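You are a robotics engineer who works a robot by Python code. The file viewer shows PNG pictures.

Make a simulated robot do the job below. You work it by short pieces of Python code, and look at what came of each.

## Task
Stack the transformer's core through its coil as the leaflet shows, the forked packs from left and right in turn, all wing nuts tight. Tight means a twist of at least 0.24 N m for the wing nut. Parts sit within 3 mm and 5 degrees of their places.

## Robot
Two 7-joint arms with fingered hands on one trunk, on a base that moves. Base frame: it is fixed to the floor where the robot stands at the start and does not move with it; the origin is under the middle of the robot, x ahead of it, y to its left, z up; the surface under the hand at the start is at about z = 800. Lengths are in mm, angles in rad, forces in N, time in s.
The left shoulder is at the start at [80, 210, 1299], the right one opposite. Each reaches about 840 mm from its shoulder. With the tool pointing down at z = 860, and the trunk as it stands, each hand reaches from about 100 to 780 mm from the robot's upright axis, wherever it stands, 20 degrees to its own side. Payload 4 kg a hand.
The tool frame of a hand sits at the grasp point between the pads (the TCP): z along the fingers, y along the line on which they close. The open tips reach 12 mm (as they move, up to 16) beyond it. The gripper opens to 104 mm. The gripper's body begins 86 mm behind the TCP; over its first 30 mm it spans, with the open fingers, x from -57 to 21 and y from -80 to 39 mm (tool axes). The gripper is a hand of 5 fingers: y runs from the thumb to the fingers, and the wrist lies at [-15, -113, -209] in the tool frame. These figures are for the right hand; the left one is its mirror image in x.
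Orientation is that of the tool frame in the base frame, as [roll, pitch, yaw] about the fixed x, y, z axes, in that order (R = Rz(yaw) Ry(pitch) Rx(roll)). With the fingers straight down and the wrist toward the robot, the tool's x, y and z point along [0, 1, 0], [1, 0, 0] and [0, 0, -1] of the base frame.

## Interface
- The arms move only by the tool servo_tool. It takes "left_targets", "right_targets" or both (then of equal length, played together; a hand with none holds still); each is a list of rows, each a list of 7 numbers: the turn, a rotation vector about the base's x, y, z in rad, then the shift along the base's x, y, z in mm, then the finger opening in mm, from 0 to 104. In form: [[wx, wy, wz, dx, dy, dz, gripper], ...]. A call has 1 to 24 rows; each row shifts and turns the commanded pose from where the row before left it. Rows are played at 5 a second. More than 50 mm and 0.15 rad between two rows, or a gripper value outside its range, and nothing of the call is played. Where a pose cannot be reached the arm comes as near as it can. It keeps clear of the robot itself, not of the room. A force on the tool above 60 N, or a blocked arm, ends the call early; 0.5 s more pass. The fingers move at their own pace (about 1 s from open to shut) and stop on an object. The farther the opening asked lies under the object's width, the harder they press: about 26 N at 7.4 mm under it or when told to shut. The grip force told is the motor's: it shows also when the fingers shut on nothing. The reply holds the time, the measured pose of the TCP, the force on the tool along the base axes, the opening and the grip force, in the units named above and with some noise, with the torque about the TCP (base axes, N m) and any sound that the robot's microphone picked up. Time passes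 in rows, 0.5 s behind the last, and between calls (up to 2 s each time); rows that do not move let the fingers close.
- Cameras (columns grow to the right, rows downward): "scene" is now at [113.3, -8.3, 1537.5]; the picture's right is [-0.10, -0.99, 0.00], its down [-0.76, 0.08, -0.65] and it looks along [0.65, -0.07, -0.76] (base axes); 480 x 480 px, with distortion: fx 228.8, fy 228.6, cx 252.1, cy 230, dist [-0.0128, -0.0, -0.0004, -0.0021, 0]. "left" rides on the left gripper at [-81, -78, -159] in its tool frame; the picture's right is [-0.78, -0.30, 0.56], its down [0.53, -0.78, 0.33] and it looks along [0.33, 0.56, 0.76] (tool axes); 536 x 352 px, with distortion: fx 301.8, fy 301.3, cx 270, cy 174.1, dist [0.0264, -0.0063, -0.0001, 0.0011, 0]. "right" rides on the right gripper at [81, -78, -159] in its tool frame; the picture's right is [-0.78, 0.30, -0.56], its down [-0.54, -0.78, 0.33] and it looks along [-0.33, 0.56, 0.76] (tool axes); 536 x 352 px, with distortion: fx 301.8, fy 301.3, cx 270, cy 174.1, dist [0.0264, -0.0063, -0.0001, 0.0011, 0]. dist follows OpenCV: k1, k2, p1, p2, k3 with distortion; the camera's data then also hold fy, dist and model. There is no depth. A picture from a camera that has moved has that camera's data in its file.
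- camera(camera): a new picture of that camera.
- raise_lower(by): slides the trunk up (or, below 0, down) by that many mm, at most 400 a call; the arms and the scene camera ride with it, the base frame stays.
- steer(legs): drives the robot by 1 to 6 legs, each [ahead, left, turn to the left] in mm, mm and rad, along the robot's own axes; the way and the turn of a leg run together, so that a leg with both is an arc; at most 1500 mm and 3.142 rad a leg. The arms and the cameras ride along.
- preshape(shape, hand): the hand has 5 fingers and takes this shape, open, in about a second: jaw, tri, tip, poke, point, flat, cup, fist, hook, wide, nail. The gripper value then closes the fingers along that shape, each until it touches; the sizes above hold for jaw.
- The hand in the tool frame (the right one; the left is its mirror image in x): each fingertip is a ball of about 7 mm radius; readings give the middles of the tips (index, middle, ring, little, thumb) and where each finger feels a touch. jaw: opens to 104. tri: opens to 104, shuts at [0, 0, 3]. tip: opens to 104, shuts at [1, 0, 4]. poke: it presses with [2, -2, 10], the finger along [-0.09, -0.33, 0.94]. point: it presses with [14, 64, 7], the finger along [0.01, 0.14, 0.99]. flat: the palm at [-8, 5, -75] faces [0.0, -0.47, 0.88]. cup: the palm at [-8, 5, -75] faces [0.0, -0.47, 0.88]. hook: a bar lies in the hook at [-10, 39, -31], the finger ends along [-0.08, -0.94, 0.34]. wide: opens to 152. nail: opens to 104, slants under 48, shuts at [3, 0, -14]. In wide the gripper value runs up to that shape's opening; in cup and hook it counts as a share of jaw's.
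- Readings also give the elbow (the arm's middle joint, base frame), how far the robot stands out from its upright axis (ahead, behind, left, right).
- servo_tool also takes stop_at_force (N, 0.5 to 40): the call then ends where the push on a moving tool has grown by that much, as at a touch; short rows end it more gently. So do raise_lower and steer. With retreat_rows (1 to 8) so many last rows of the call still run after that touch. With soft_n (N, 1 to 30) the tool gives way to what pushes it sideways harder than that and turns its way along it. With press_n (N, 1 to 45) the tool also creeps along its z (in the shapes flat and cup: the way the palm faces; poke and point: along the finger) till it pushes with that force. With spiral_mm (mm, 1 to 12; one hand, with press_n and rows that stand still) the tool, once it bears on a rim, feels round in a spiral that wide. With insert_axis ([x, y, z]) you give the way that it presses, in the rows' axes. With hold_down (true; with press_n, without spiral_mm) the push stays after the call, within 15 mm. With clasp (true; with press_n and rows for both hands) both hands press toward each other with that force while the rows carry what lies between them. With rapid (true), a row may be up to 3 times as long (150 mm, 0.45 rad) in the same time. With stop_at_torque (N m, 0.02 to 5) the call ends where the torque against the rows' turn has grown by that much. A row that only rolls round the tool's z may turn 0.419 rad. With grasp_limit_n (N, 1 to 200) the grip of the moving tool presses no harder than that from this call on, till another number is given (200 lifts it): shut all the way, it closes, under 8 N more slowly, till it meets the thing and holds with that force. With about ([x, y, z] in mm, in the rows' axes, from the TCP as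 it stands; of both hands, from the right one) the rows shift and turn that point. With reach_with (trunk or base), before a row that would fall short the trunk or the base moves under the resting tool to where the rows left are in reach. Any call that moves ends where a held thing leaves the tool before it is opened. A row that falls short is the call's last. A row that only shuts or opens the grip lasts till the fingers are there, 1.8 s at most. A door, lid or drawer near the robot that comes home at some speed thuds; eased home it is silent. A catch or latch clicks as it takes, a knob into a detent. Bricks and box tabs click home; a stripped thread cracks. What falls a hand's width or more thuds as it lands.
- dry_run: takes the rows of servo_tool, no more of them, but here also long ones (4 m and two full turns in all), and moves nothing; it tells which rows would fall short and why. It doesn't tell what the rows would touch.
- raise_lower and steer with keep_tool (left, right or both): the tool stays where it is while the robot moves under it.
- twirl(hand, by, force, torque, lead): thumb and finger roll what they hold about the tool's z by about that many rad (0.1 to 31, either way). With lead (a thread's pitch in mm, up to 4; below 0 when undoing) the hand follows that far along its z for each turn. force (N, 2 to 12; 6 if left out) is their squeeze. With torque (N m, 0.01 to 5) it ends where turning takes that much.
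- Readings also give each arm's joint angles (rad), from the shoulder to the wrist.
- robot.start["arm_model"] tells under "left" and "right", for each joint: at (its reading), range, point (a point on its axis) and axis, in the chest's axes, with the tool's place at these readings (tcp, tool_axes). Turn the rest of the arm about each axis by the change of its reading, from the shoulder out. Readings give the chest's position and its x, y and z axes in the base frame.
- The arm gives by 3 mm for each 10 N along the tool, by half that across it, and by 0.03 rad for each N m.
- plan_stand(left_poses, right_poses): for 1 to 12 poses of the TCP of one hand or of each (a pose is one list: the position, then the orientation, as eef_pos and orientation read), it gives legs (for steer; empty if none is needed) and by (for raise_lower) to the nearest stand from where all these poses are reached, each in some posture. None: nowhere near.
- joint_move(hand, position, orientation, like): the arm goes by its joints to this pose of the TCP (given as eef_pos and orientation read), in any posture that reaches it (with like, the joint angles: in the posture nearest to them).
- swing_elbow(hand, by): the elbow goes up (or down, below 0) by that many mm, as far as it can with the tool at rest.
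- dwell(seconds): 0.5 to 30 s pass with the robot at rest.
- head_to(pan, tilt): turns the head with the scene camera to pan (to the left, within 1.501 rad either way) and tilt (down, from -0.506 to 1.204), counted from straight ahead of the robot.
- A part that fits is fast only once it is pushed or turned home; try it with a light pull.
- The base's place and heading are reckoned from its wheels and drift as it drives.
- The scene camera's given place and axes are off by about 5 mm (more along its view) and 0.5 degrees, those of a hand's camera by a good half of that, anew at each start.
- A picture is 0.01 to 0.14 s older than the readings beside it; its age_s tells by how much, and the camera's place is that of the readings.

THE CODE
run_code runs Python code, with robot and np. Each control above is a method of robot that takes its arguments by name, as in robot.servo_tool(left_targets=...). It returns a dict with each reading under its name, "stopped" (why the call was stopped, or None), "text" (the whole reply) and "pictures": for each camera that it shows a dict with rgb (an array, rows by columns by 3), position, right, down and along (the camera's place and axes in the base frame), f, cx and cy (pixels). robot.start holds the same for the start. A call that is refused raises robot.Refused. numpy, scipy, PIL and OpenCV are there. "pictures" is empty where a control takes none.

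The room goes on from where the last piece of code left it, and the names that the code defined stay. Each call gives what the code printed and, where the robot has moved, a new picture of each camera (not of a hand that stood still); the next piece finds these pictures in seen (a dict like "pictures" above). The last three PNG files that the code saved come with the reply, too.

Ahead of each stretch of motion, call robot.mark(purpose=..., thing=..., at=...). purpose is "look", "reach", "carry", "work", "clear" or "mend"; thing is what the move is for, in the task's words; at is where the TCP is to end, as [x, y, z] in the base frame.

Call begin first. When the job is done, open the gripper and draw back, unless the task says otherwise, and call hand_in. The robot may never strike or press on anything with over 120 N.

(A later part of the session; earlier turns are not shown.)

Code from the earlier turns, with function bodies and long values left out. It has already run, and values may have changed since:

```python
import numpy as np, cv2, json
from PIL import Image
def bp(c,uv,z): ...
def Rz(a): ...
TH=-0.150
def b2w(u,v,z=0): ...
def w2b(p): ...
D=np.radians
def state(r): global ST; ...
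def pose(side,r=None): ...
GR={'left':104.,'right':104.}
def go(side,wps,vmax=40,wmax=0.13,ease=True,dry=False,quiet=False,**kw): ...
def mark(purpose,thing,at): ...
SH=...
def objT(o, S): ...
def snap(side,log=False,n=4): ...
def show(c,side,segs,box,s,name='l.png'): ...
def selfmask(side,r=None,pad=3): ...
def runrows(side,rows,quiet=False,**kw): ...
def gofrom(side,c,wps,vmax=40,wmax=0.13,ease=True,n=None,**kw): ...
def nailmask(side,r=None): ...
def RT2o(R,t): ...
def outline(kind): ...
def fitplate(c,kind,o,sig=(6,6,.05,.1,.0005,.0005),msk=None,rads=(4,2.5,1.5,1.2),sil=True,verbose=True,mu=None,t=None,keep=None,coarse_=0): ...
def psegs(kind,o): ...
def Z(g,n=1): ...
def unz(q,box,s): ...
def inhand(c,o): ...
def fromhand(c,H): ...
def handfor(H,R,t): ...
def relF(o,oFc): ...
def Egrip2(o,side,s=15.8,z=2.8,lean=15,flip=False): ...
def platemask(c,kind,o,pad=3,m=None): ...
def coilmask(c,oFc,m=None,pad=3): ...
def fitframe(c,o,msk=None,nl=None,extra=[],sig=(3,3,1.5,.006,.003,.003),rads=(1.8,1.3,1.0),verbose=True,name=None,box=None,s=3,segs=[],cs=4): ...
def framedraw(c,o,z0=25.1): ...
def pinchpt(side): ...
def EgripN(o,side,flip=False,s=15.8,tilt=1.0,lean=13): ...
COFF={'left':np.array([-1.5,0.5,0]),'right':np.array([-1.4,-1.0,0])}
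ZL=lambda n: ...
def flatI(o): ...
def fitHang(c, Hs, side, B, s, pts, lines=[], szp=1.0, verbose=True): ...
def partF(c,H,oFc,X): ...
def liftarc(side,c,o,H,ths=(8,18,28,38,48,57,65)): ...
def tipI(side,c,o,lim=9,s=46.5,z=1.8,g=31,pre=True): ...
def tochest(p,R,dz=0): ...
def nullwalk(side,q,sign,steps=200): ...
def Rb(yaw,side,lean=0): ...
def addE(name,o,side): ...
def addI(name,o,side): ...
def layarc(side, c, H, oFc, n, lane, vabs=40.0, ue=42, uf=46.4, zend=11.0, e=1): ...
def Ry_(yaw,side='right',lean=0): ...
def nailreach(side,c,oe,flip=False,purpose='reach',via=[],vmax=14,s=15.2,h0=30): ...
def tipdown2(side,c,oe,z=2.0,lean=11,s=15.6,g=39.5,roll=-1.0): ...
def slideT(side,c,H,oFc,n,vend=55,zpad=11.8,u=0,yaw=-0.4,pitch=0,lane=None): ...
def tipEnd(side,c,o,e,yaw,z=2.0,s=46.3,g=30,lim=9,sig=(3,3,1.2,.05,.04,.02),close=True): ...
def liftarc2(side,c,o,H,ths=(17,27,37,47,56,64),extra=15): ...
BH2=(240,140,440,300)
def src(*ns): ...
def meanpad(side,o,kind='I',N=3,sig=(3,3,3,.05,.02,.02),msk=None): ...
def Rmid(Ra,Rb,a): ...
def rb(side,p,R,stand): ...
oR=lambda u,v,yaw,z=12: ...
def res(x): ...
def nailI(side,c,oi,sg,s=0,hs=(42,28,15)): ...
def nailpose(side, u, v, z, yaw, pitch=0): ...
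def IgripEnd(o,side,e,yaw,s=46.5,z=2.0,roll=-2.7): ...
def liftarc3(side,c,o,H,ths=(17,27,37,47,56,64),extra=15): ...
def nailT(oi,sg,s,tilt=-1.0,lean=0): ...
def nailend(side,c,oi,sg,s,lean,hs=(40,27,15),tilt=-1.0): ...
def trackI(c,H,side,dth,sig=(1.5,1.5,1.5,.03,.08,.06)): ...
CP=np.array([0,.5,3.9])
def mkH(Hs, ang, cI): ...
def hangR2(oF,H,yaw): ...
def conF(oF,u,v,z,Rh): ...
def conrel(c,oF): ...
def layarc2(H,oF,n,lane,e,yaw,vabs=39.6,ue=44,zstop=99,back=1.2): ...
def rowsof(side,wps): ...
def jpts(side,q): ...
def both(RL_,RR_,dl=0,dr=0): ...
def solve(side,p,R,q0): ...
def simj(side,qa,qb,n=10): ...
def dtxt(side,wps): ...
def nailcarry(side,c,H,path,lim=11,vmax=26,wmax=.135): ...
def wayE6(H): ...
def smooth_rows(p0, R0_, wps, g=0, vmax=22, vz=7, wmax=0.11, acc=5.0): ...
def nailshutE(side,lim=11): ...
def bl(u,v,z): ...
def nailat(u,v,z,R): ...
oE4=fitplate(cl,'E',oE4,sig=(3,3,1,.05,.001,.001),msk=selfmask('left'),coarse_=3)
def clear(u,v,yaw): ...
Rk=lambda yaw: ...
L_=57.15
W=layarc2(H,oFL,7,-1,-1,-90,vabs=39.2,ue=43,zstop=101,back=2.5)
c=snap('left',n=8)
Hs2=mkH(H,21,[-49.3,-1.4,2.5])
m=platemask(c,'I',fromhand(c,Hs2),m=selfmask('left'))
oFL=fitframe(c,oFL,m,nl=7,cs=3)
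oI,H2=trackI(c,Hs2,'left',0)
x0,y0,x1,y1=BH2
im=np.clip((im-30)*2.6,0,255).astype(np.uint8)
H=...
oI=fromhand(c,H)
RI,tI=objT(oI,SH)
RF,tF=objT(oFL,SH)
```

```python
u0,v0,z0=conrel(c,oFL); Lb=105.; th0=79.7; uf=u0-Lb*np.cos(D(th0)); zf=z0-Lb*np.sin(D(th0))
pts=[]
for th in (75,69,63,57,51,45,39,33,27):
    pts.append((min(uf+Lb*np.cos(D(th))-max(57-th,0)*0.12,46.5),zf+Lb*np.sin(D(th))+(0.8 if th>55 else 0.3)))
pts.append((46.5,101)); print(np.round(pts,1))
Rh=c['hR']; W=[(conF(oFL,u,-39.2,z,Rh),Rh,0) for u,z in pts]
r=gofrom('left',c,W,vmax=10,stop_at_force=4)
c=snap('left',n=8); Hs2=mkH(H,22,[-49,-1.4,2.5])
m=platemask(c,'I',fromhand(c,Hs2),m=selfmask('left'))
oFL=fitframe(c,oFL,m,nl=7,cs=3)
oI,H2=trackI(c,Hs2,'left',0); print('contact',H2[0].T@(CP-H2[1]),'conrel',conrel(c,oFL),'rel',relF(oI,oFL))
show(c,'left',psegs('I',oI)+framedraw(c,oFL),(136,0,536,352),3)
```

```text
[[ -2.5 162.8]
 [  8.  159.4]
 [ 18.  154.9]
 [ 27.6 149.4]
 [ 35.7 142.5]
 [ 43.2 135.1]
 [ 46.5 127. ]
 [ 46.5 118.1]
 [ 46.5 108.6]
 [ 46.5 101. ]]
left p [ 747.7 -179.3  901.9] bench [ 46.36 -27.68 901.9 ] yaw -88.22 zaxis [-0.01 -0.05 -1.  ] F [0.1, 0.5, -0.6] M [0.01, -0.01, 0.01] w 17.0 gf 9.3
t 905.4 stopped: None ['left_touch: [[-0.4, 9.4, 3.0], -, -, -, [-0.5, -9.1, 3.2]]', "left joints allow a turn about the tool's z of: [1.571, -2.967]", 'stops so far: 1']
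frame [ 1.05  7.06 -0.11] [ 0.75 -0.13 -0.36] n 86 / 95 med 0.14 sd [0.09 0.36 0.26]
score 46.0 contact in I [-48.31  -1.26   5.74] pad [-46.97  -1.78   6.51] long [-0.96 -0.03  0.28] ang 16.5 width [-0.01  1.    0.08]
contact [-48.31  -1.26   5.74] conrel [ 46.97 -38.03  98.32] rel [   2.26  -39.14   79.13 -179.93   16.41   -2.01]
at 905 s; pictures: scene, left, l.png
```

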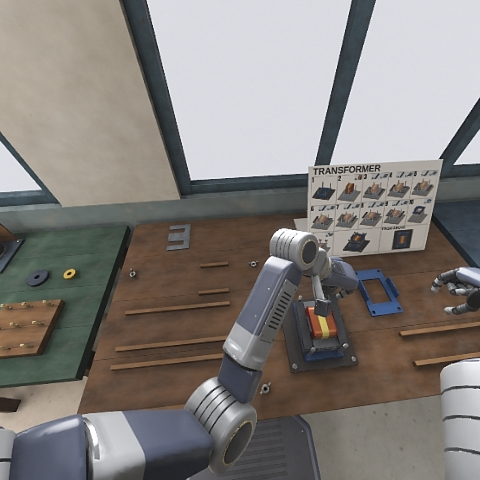

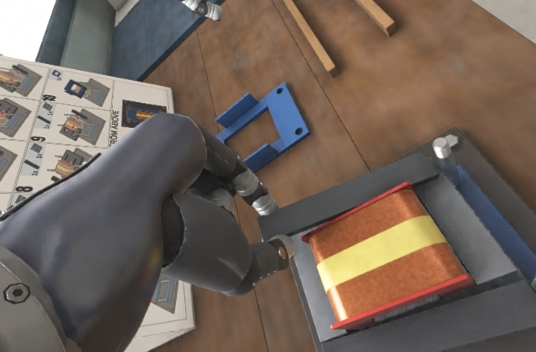

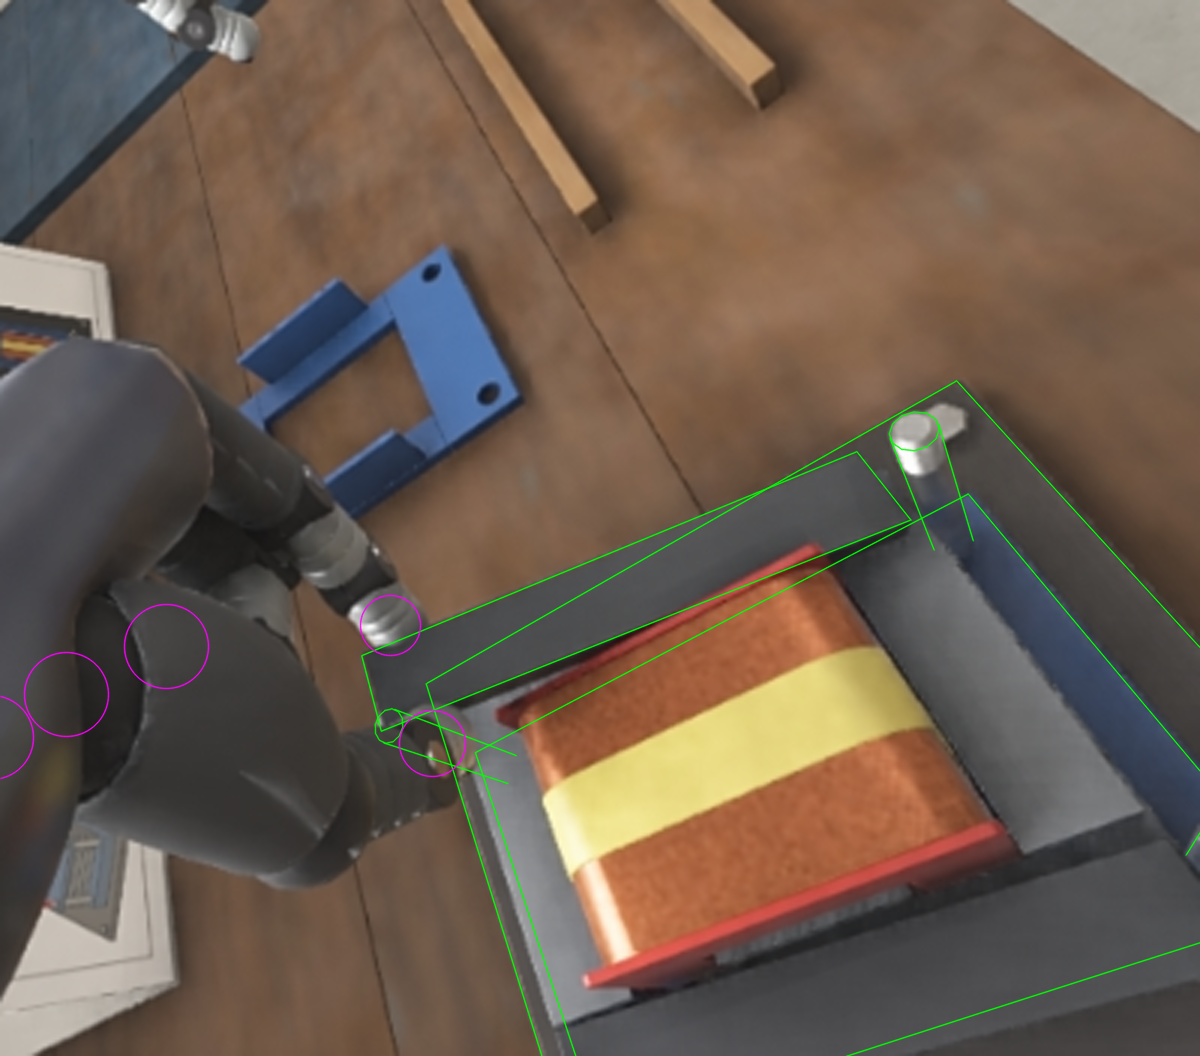

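```python
Rh=c['hR']
W=[(conF(oFL,u,-38.6,z,Rh),Rh,0) for u,z in ((46.0,90),(46.3,84),(47.2,77),(47.8,ZL(7)+11.5))]
r=gofrom('left',c,W,vmax=5,stop_at_force=3)
c=snap('left',n=8); Hs2=mkH(H2,4,[-48.3,-1.4,4.5])
m=platemask(c,'I',fromhand(c,Hs2),m=selfmask('left'))
oFL=fitframe(c,oFL,m,nl=7,cs=2)
oI,H3=trackI(c,Hs2,'left',0); print('contact',H3[0].T@(CP-H3[1]),'conrel',conrel(c,oFL),'rel',relF(oI,oFL))
show(c,'left',psegs('I',oI)+framedraw(c,oFL),(136,0,536,352),3)
```

```text
left p [ 749.6 -181.   875.9] bench [ 48.49 -29.08 875.9 ] yaw -88.22 zaxis [-0.01 -0.05 -1.  ] F [1.5, -0.2, 0.3] M [-0.02, 0.05, -0.01] w 17.0 gf 9.3
t 907.1 stopped: None ['left_touch: [[0.7, 9.3, 3.4], -, -, -, [-0.6, -9.3, 2.4]]', "left joints allow a turn about the tool's z of: [1.396, -2.793]", 'stops so far: 1']
frame [ 1.11  8.55 -0.5 ] [ 0.68 -0.15 -0.39] n 55 / 64 med 0.12 sd [0.24 0.82 1.2 ]
score 46.2 contact in I [-48.75  -1.72   3.9 ] pad [-47.26  -2.32   4.17] long [-1.   -0.02  0.04] ang 2.2 width [-0.    0.94  0.34]
contact [-48.75  -1.72   3.9 ] conrel [ 47.87 -38.74  72.63] rel [  -0.69  -39.47   66.6  -179.71    2.12  -17.34]
at 907 s; pictures: scene, left, l.png
```

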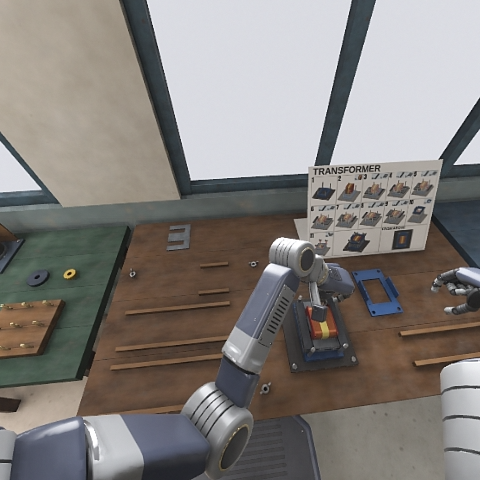

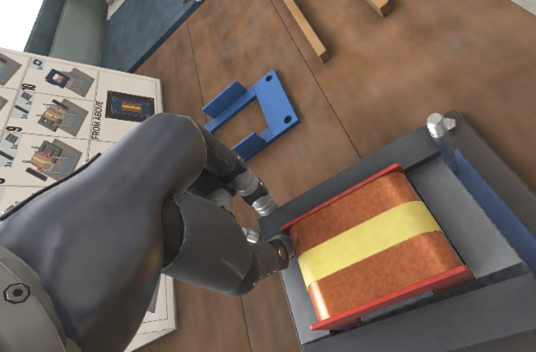

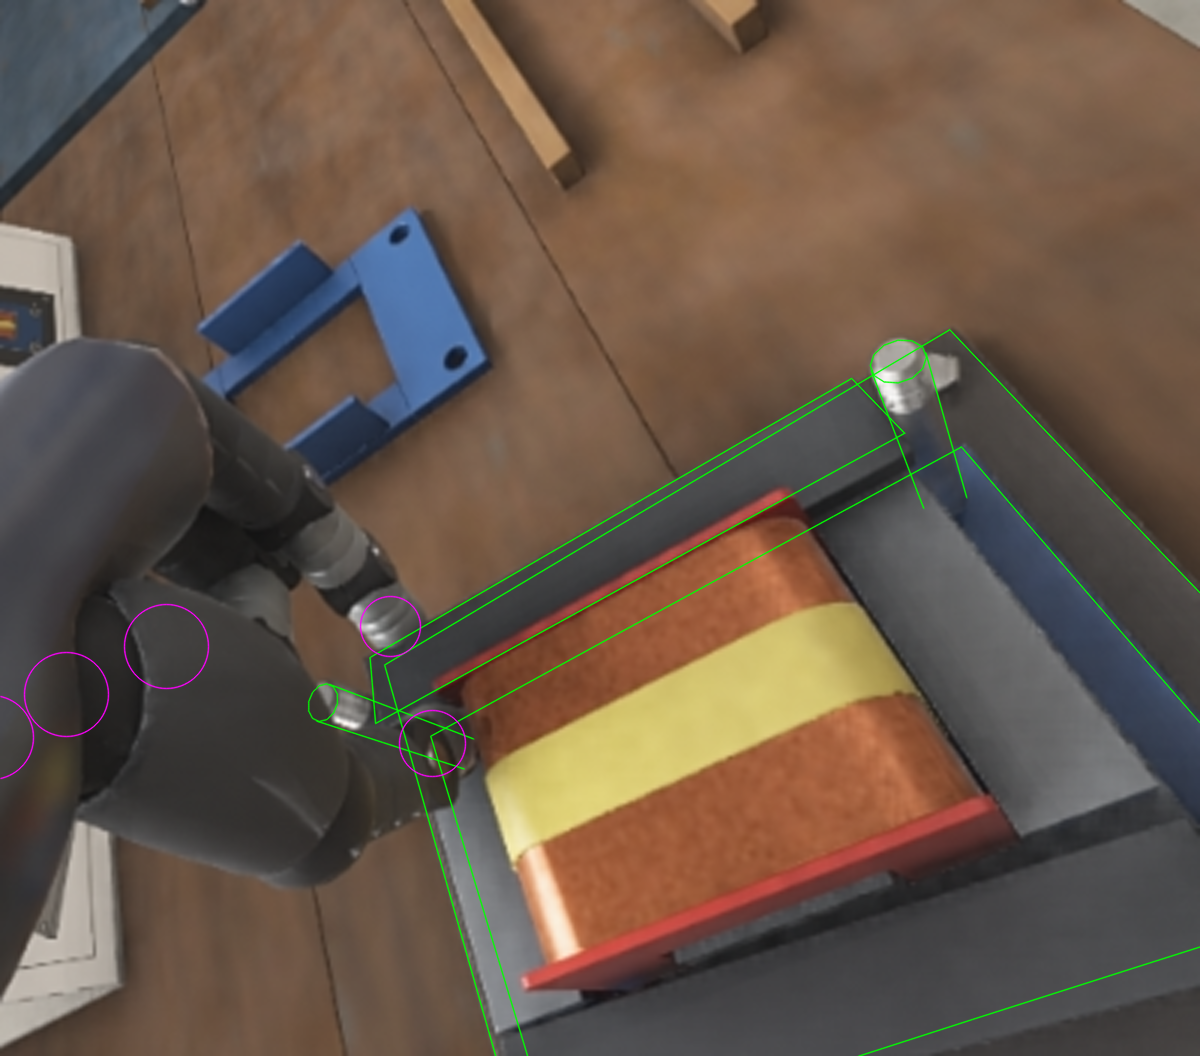

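```python
r=gofrom('left',c,[(conF(oFL,48.2,-38.3,ZL(7)+9.9,Rh),Rh,0)],vmax=3,stop_at_force=3)
mark('clear','straight pack',pose('left')[0]+[0,0,55])
r=runrows('left',Z(26,2),quiet=True); print(r['left_ft_force'],r.get('left_touch'))
r=runrows('left',[[0,0,0,0,0,dz,26.] for dz in (5.,12.,20.,18.)])
c=snap('left',n=8)
oI=RT2o(objT(oFL,SH)[0]@Rz(np.pi),objT(oFL,SH)[0]@np.array([0,-39.5,ZL(7)])+objT(oFL,SH)[1])
oFL=fitframe(c,oFL,platemask(c,'I',oI,m=selfmask('left')),nl=7,cs=3)
oI=fitplate(c,'I',oI,sig=(1.5,2.5,.7,.04,.003,.003),msk=coilmask(c,oFL,selfmask('left')),rads=(3,2,1.5,1.2)); print('rel',relF(oI,oFL))
show(c,'left',psegs('I',oI)+framedraw(c,oFL),(136,0,536,352),3)
```

```text
left p [ 749.4 -179.6  875.1] bench [ 48.08 -27.73 875.1 ] yaw -88.22 zaxis [-0.01 -0.05 -1.  ] F [-0.5, -0.6, -0.9] M [-0.01, 0.02, 0.03] w 17.0 gf 9.4
t 907.7 stopped: None ['left_touch: [[-0.2, 9.7, 3.7], -, -, -, [-1.4, -8.9, 2.8]]', "left joints allow a turn about the tool's z of: [1.396, -2.793]", 'stops so far: 1']
[0.7, -0.1, -0.2] None
left p [ 748.9 -179.9  932.1] bench [ 47.63 -28.1  932.1 ] yaw -88.23 zaxis [-0.   -0.05 -1.  ] F [0.5, -0.1, -0.7] M [-0.04, -0.01, 0.01] w 25.9 gf 0.1
t 910.7 stopped: None ["left joints allow a turn about the tool's z of: [1.571, -2.967]", 'stops so far: 1']
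frame [1.67 9.29 0.73] [ 0.59 -0.03 -0.4 ] n 129 / 143 med 0.15 sd [0.08 0.14 0.27]
fit I [  0.93 -30.05  61.08] [-177.84    0.14    0.41] n 59 med 0.14 bias -0.03 sd [0.11 0.18 0.43] [0.12 0.17 0.17]
rel [  -0.72  -39.37   60.34 -178.43    0.01    0.1 ]
at 911 s; pictures: scene, left, l.png
```

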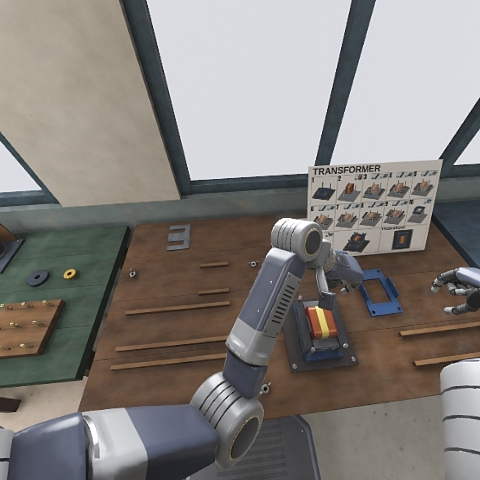

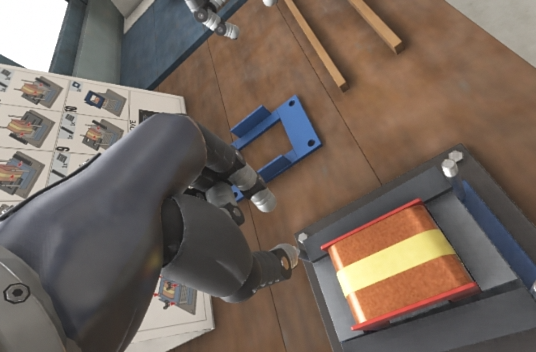

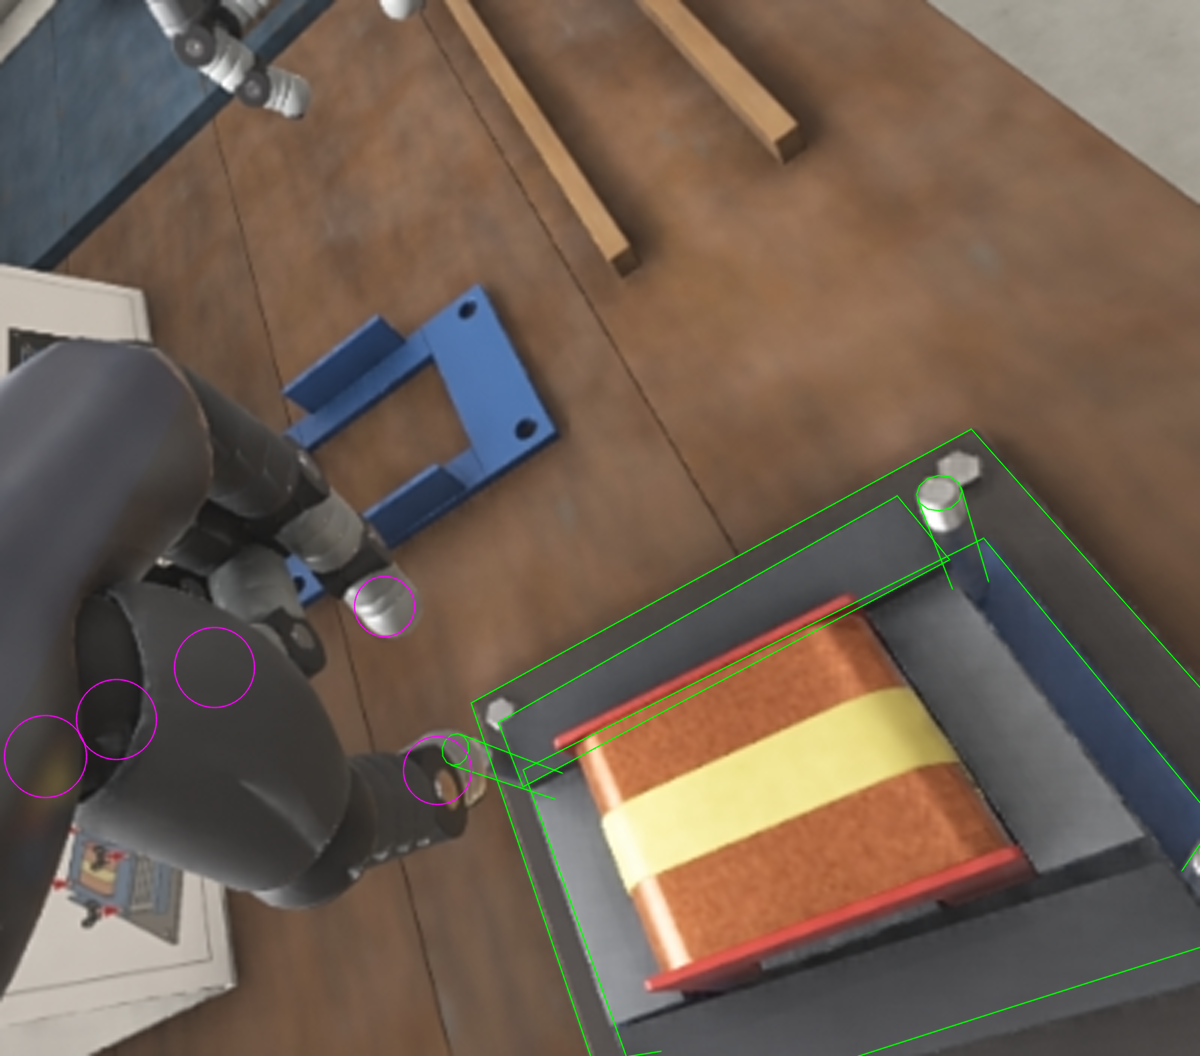

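```python
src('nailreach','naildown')
oI7=oI.copy()
pg,Rg=EgripN(flatI(oE4),'left',flip=True,s=17.0)
RE,tE=objT(flatI(oE4),SH); Hn=(Rg.T@RE,Rg.T@(tE-pg))
def Ecom(u,v,z,yaw): 
    R=Rz(TH+D(yaw)); return R,b2w(u,v,800+z)-R@np.array([15.87,0,0])
p0,R0c=pose('left')
pre=[(b2w(110,120,945),Ry_(-55,'left',5),37),(pg+[0,0,60],Rg,37),(pg,Rg,37)]
for name,path in (('east',[(335,385,0,60),(315,350,0,10),(308,320,0,-45),(308,320,27,-45),(182.5,278,22,-45),(182.5,278,13,-45)]),('north',[(325,415,0,60),(260,415,0,10),(185,402,0,-45),(185,402,27,-45),(182.5,278,22,-45),(182.5,278,13,-45)]),('east90',[(335,385,0,50),(315,350,0,-20),(300,300,0,-90),(300,300,27,-90),(182.5,284,22,-90),(182.5,284,13,-90)])):
    w=[(*handfor(Hn,*Ecom(*q)),0) for q in path]
    print(name,dtxt('left',pre+w))
    print([rb('left',x[0],x[1],(-300,204,-90)) for x in w] if False else '')
```

```text
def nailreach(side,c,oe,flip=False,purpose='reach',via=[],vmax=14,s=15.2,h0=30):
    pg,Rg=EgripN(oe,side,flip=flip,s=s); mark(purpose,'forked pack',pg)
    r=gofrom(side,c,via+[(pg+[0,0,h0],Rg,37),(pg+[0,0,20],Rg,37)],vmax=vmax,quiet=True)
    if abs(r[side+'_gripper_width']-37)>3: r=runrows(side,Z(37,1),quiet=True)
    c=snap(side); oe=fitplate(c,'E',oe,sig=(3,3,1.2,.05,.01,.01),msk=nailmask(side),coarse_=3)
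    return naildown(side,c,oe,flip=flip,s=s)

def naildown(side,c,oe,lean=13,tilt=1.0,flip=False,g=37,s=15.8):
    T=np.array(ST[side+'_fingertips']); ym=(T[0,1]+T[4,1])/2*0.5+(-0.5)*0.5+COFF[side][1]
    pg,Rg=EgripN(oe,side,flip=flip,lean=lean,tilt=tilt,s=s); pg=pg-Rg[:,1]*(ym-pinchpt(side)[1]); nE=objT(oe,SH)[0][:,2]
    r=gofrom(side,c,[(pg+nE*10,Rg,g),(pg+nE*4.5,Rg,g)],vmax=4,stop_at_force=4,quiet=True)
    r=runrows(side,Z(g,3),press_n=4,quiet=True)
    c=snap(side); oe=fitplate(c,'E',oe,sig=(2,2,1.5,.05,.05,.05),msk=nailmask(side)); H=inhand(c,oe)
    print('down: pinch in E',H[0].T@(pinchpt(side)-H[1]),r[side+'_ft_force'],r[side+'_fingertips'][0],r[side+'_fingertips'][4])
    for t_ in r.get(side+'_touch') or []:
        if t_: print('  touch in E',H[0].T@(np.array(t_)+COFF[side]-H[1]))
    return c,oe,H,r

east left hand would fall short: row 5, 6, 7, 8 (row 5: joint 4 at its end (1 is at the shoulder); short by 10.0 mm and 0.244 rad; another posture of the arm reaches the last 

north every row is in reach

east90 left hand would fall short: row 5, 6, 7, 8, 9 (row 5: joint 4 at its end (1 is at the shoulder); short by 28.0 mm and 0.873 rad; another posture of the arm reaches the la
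at 911 s; pictures: scene
```

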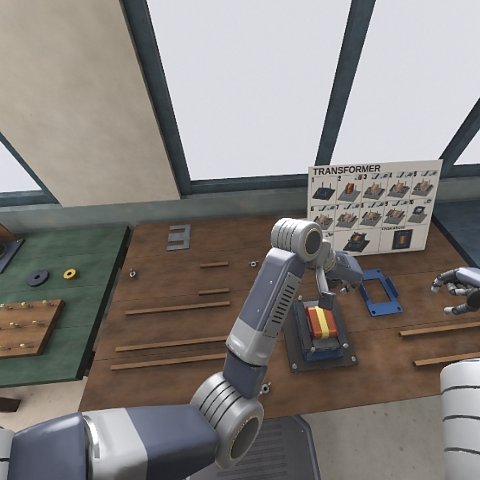

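```python
for yw in (-45,-55,-65,-90):
    path=[(325,415,0,60),(250,415,0,10),(190,402,0,-40),(185,402,0,yw),(185,402,27,yw),(182.5,278,22,yw),(182.5,278,13,yw)]
    w=[(*handfor(Hn,*Ecom(*q)),0) for q in path]
    Rr_,tr_=Ecom(182.5,278,12.5,yw); pt,Rt=Egrip2(RT2o(Rr_,tr_),'left',lean=11,z=2)
    mid=[(w[-1][0]+[0,0,50],w[-1][1],37),(pt+[0,0,60],Ry_(yw,'left',5),37),(pt+[0,0,40],Rt,37),(pt,Rt,37)]
    print(yw,dtxt('left',pre+w+mid))
```

```text
-45 every row is in reach
-55 every row is in reach
-65 every row is in reach
-90 every row is in reach
at 911 s; pictures: scene
```

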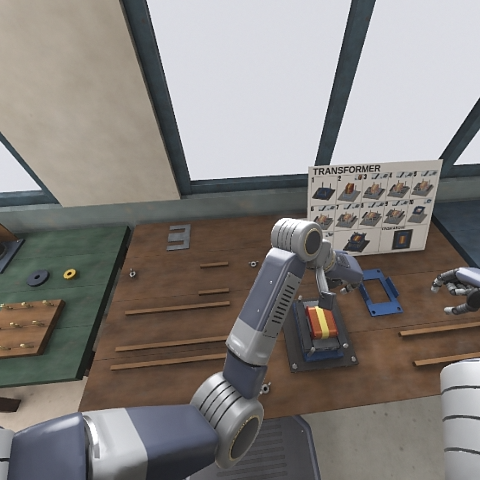

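```python
side='left'
mark('reach','forked pack',pg)
r=state(robot.preshape(shape='nail',hand='left')); GR['left']=104
r=go('left',[(b2w(120,120,935),Ry_(-55,'left',5),37),(pg+[0,0,48],Rg,37)],vmax=36)
c=snap('left'); oe=fitplate(c,'E',oE4,sig=(3,3,1.2,.05,.005,.005),msk=nailmask('left'),coarse_=4)
show(c,'left',psegs('E',oe),(136,0,536,352),3)
```

```text
left p [1124.5  199.7  842.3] bench [362.29 403.37 842.3 ] yaw 1.53 zaxis [-0.05 -0.21 -0.98] F [0.2, 0.1, 0.2] M [0.0, 0.0, -0.01] w 36.5 gf 0.1
t 915.6 stopped: None ["left joints allow a turn about the tool's z of: [1.047, -1.571]", 'stops so far: 1']
fit E [366.3  388.7   -0.49] [91.98 -0.04 -0.02] n 148 med 0.05 bias -0.01 sd [0.08 0.06 0.27] [0.06 0.18 0.22]
at 916 s; pictures: scene, left, l.png
```

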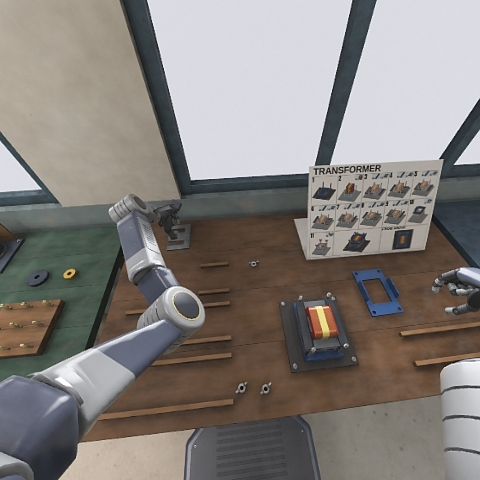

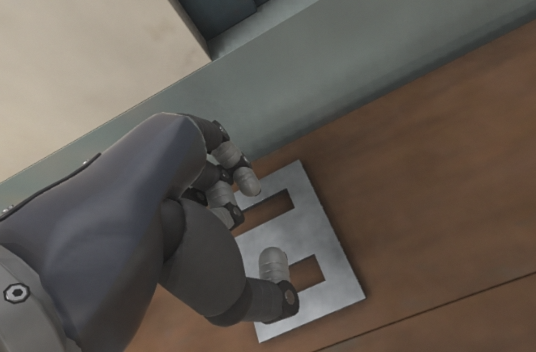

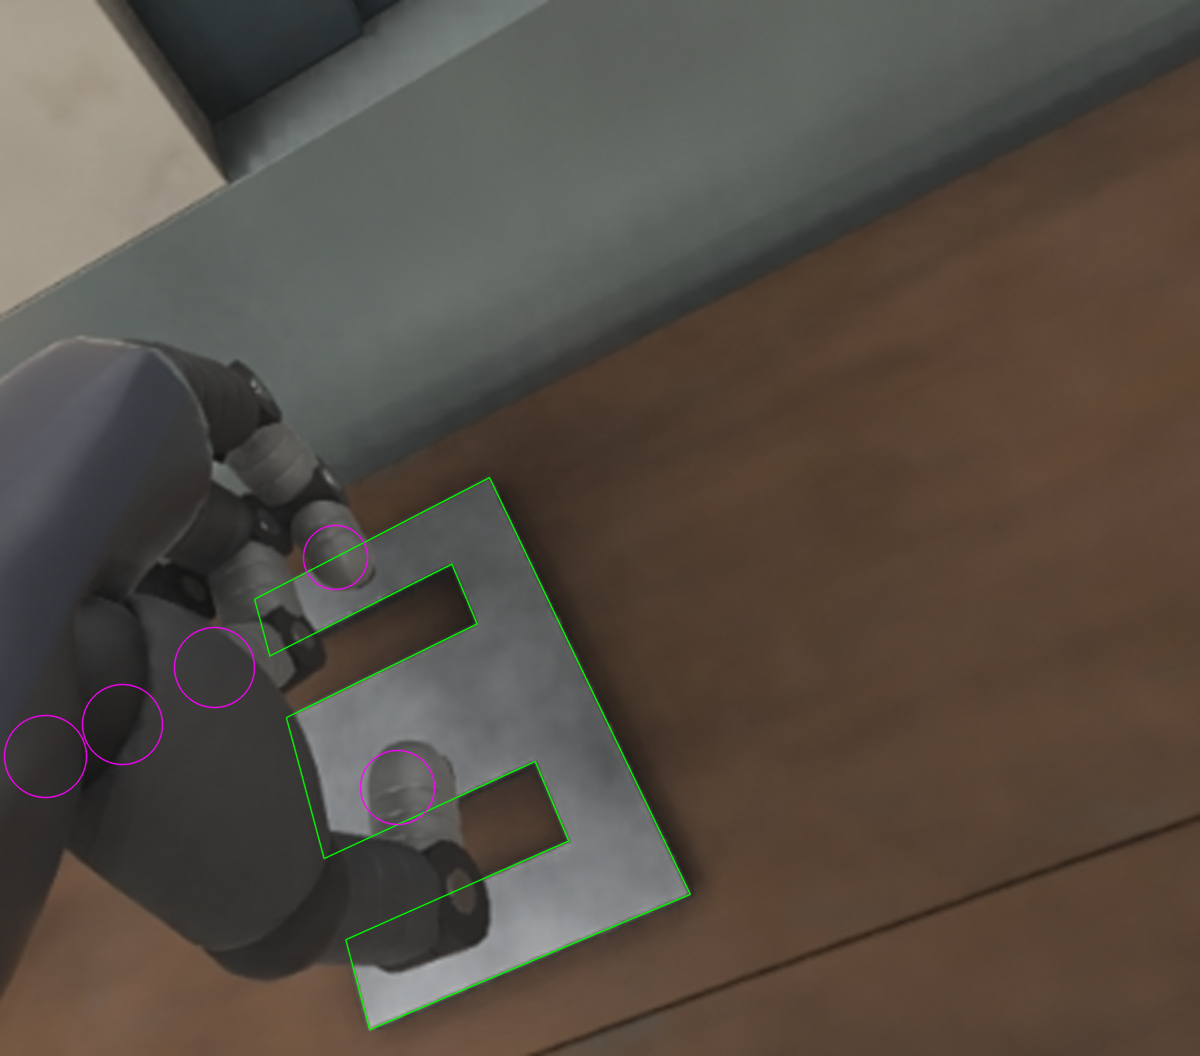

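```python
c,oe,H,r=nailreach('left',c,oe,flip=True,s=17.0)
show(c,'left',psegs('E',oe),(136,0,536,352),3)
```

```text
fit E [366.57 388.79  -1.23] [92.   -0.15  0.06] n 128 med 0.06 bias -0.01 sd [0.09 0.07 0.28] [0.06 0.2  0.33]
fit E [366.28 389.36  -0.61] [92.02 -0.13 -0.1 ] n 115 med 0.05 bias -0.02 sd [0.1  0.09 0.33] [0.06 0.24 0.41]
down: pinch in E [16.48  0.16  3.67] [0.6, 0.3, 2.5] [-2.3, 26.0, -14.2] [-0.5, -26.1, -15.3]
  touch in E [17.35 36.9   7.12]
at 919 s; pictures: scene, left, l.png
```

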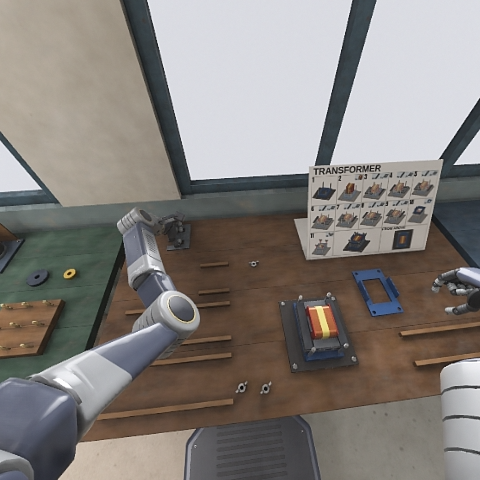

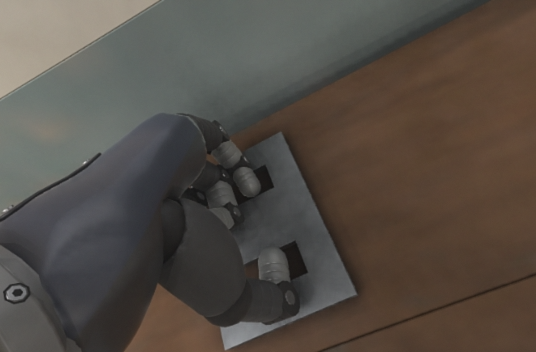

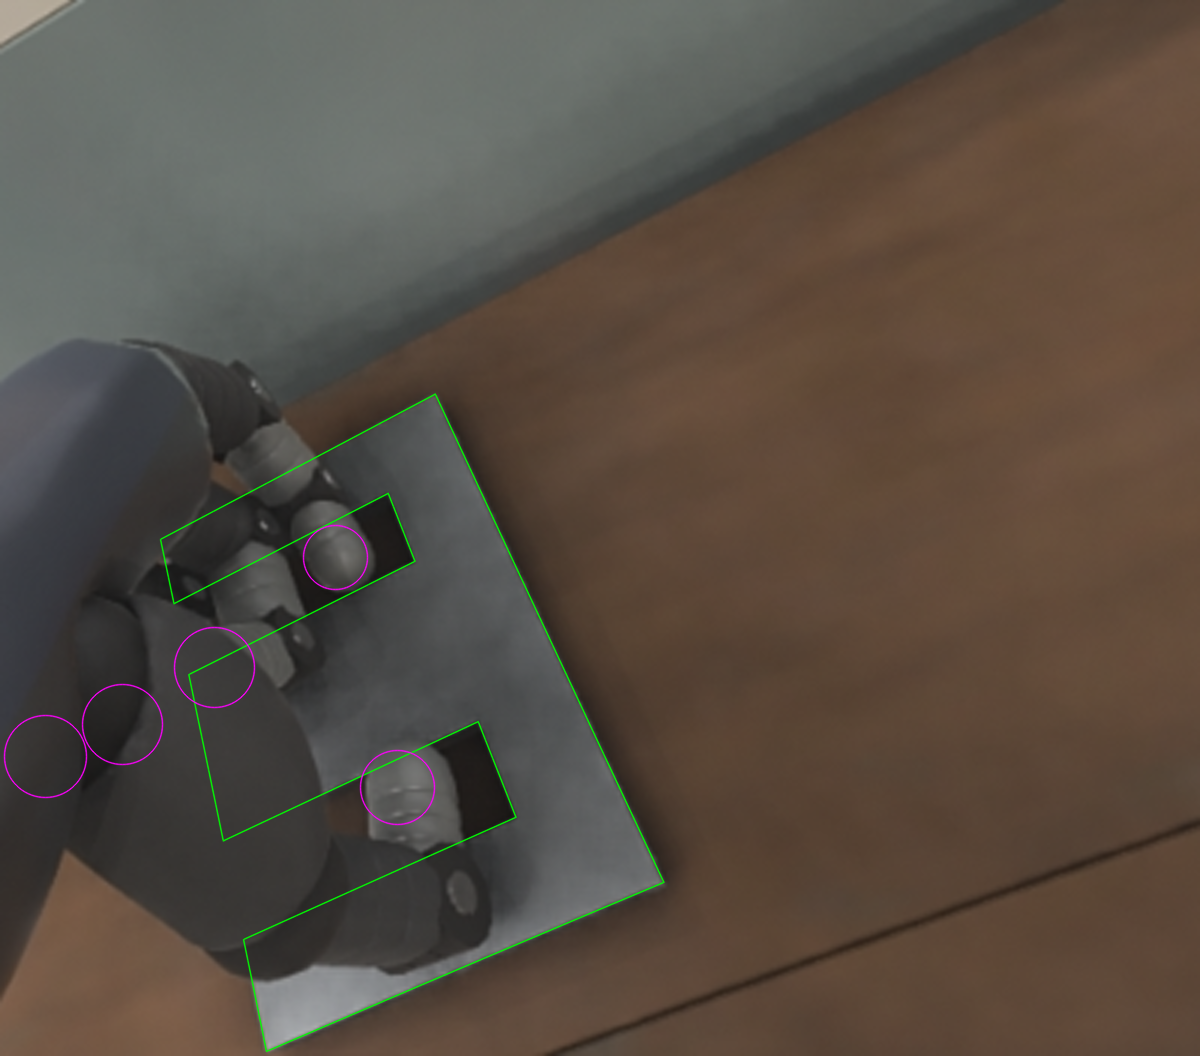

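```python
z0=oe[2]
path=[(352,409,z0+1.2,84),(320,415,z0+1.3,58),(250,415,z0+1.3,10),(198,398,z0+1.3,-35),(187,370,z0+1.0,-50)]
pts=np.array(outline('E'),float); strips=[(u,v) for u in (131,141,224.5,234) for v in (323,300)]
mn=1e9
for a,b in zip(path[:-1],path[1:]):
    for f in np.linspace(0,1,6):
        q=np.array(a)*(1-f)+np.array(b)*f; R,t=Ecom(*q); P=np.array([w2b(R@np.r_[p,0]+t)[:2] for p in pts],np.float32); hull=cv2.convexHull(P)
        mn=min(mn,min(-cv2.pointPolygonTest(hull,s_,True) for s_ in strips),P[:,0].min()-98.3)
print('clear',mn)
wps=[(*handfor(H,*Ecom(*q)),0) for q in path]
rows=smooth_rows(c['hp'],c['hR'],wps,0,vmax=20,vz=7,wmax=.125,acc=5.); print(len(rows),robot.dry_run(left_targets=rows[:24])['text'][:80])
if mn>4 and len(rows)<=24:
    r,ok=nailshutE('left')
    if ok:
        mark('carry','forked pack',wps[-1][0]); r=runrows('left',rows)
c=snap('left'); oe=fitplate(c,'E',fromhand(c,H),sig=(3,3,2,.08,.05,.05),msk=nailmask('left'),coarse_=3); H=inhand(c,oe); print(H[0].T@(pinchpt('left')-H[1]))
show(c,'left',psegs('E',oe),(136,0,536,352),3)
```

```text
clear 8.44906388921679
22 every row is in reach
left fingertips at the last pose, as now bent (base frame)
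 shut 33.0 10.6 [-0.7, 2.2, 3.7] [[0.5, 19.2, -8.6], None, None, None, [1.2, -19.4, -8.6]] None
left p [946.2 193.9 797.9] bench [186.86 370.99 797.9 ] yaw -140.66 zaxis [-0.11  0.2  -0.97] F [2.5, 2.4, 8.1] M [-0.1, 0.08, 0.05] w 31.7 gf 10.8
t 925.0 stopped: None ['left_touch: [[-0.2, 17.9, -9.5], -, -, -, [1.1, -20.4, -6.7]]', "left joints allow a turn about the tool's z of: [0.349, -5.061]", 'stops so far: 1']
fit E [176.79 379.93  -0.95] [-44.9   -0.11   0.16] n 113 med 0.05 bias -0.05 sd [0.05 0.14 0.35] [0.06 0.25 0.43]
[15.82 -1.05  4.58]
at 925 s; pictures: scene, left, l.png
```

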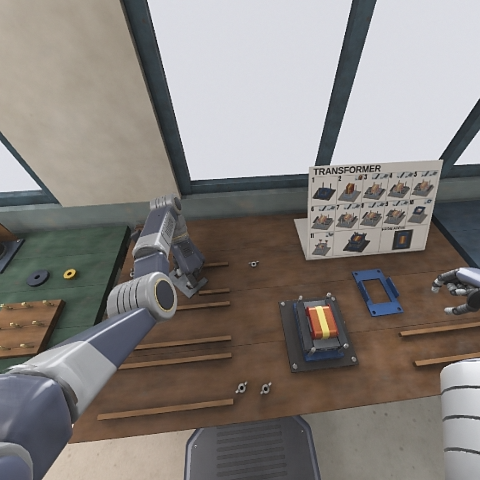

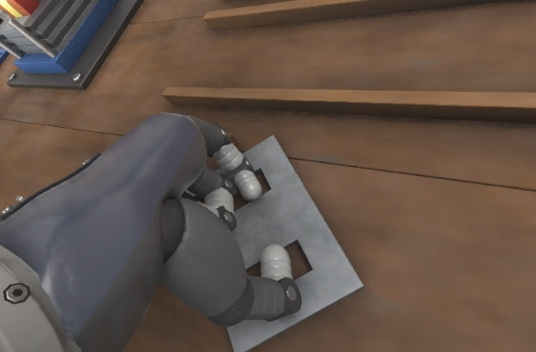

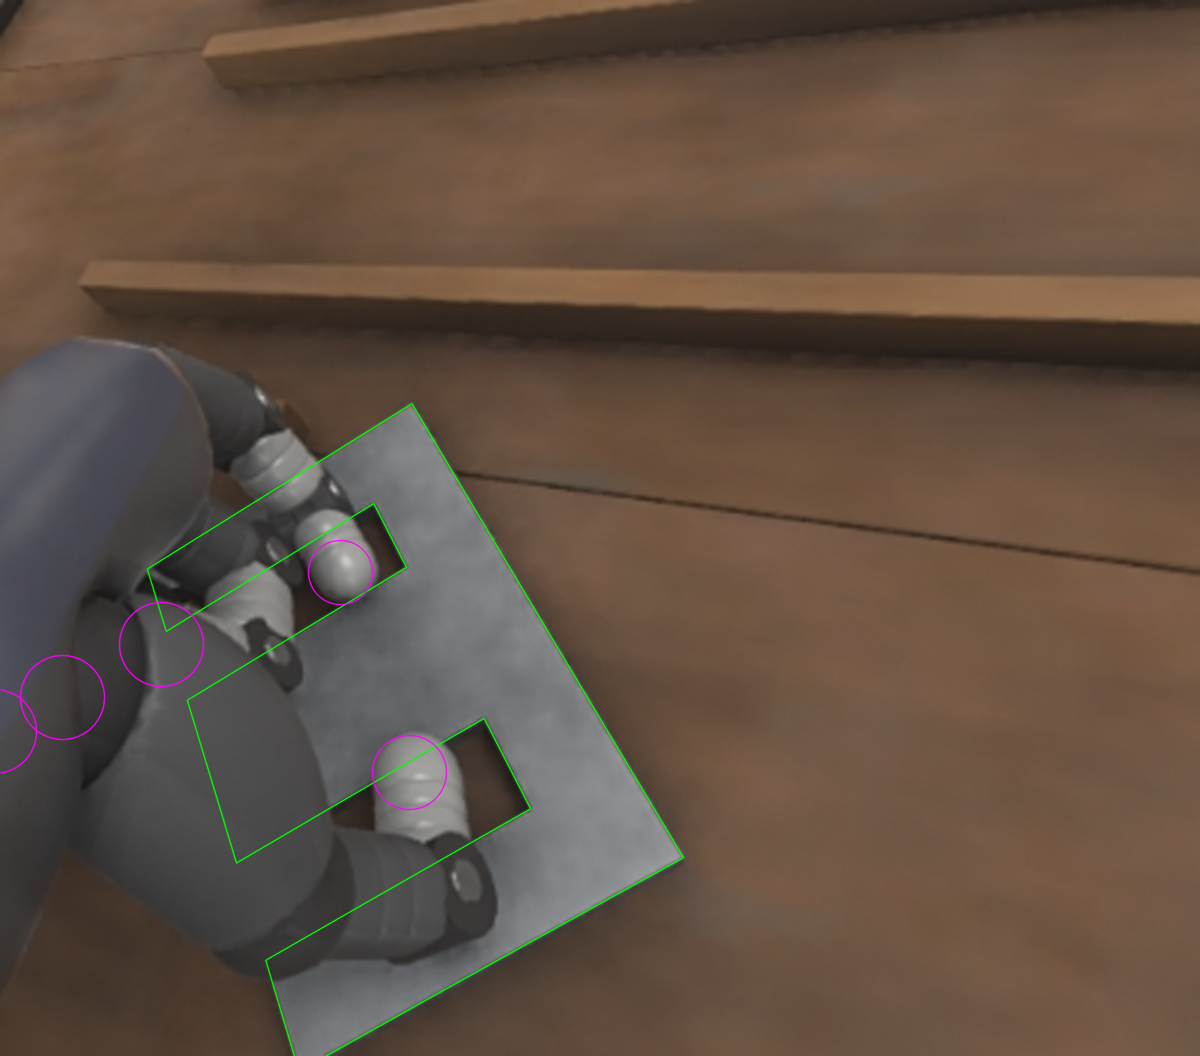

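```python
mark('reach','forked pack',c['hp'])
pg,Rg=EgripN(oe,'left',flip=True,s=17.0); 
r=gofrom('left',c,[(c['hp']+[0,0,2.5],c['hR'],37)],vmax=4,quiet=True)
T=np.array(ST['left_fingertips']); ym=(T[0,1]+T[4,1])/2*0.5+(-0.5)*0.5+COFF['left'][1]; pg=pg-Rg[:,1]*(ym-pinchpt('left')[1])
c=snap('left')
r=gofrom('left',c,[(pg+[0,0,5.2],Rg,37)],vmax=3,wmax=.05,quiet=True)
r=runrows('left',Z(37,3),press_n=4,quiet=True)
c=snap('left'); oe=fitplate(c,'E',oe,sig=(2,2,1.5,.05,.05,.05),msk=nailmask('left')); H=inhand(c,oe)
print('down: pinch in E',H[0].T@(pinchpt('left')-H[1]),r['left_ft_force'],r['left_gripper_width'],'yaw in hand',np.degrees(np.arctan2(H[0][1,0],H[0][0,0])))
for t_ in r.get('left_touch') or []:
    if t_: print('  touch in E',H[0].T@(np.array(t_)+COFF['left']-H[1]))
show(c,'left',psegs('E',oe),(136,0,536,352),3)
```

```text
fit E [176.61 378.15  -1.01] [-45.42   0.02  -0.11] n 111 med 0.06 bias -0.02 sd [0.04 0.14 0.34] [0.06 0.26 0.42]
down: pinch in E [16.09  0.65  3.46] [0.7, 0.0, 4.3] 36.6 yaw in hand 0.488718025053115
  touch in E [ 14.89 -36.13   6.89]
  touch in E [15.41 36.9   6.52]
at 928 s; pictures: scene, left, l.png
```

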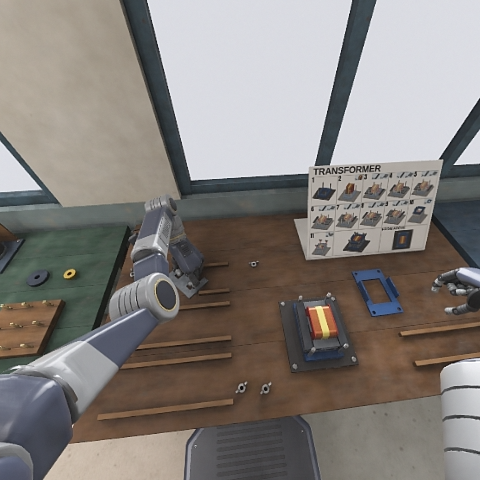

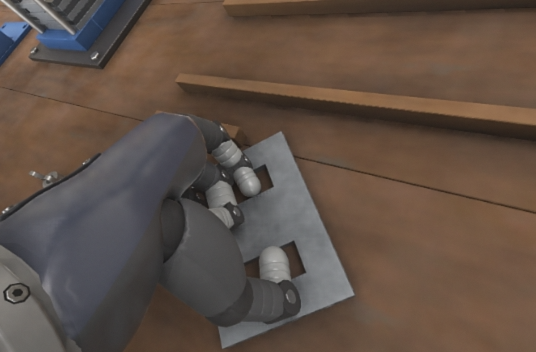

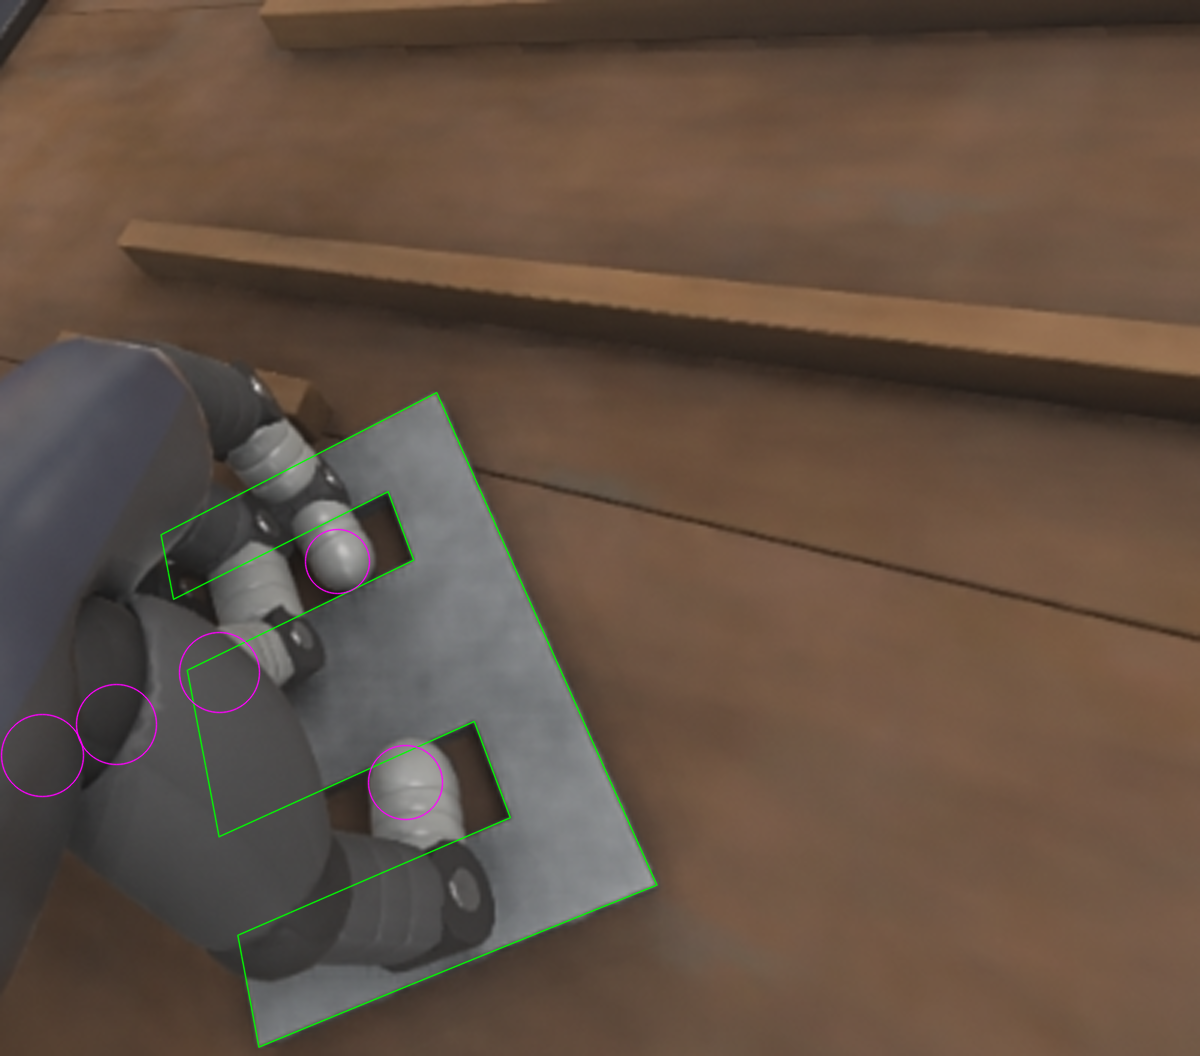

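```python
RE,tE=objT(oe,SH); d=RE[:,0]*1.1-RE[:,1]*0.3
r=runrows('left',[[0,0,0,*map(float,d+[0,0,1.3]),37.],[0,0,0,0,0,-1.3,37.]],quiet=True); print(r['left_ft_force'],r.get('left_touch'),r['stopped'])
c=snap('left'); oe=fitplate(c,'E',oe,sig=(2,2,1,.05,.02,.02),msk=nailmask('left')); H=inhand(c,oe); print(H[0].T@(pinchpt('left')-H[1]))
```

```text
[-0.2, 2.2, 4.7] [[1.6, 37.5, -10.8], None, None, None, [1.1, -37.5, -9.2]] None
fit E [176.61 378.14  -0.95] [-45.41   0.     0.  ] n 112 med 0.06 bias -0.04 sd [0.04 0.13 0.31] [0.06 0.23 0.38]
[16.33  0.31  3.51]
at 928 s; pictures: scene
```

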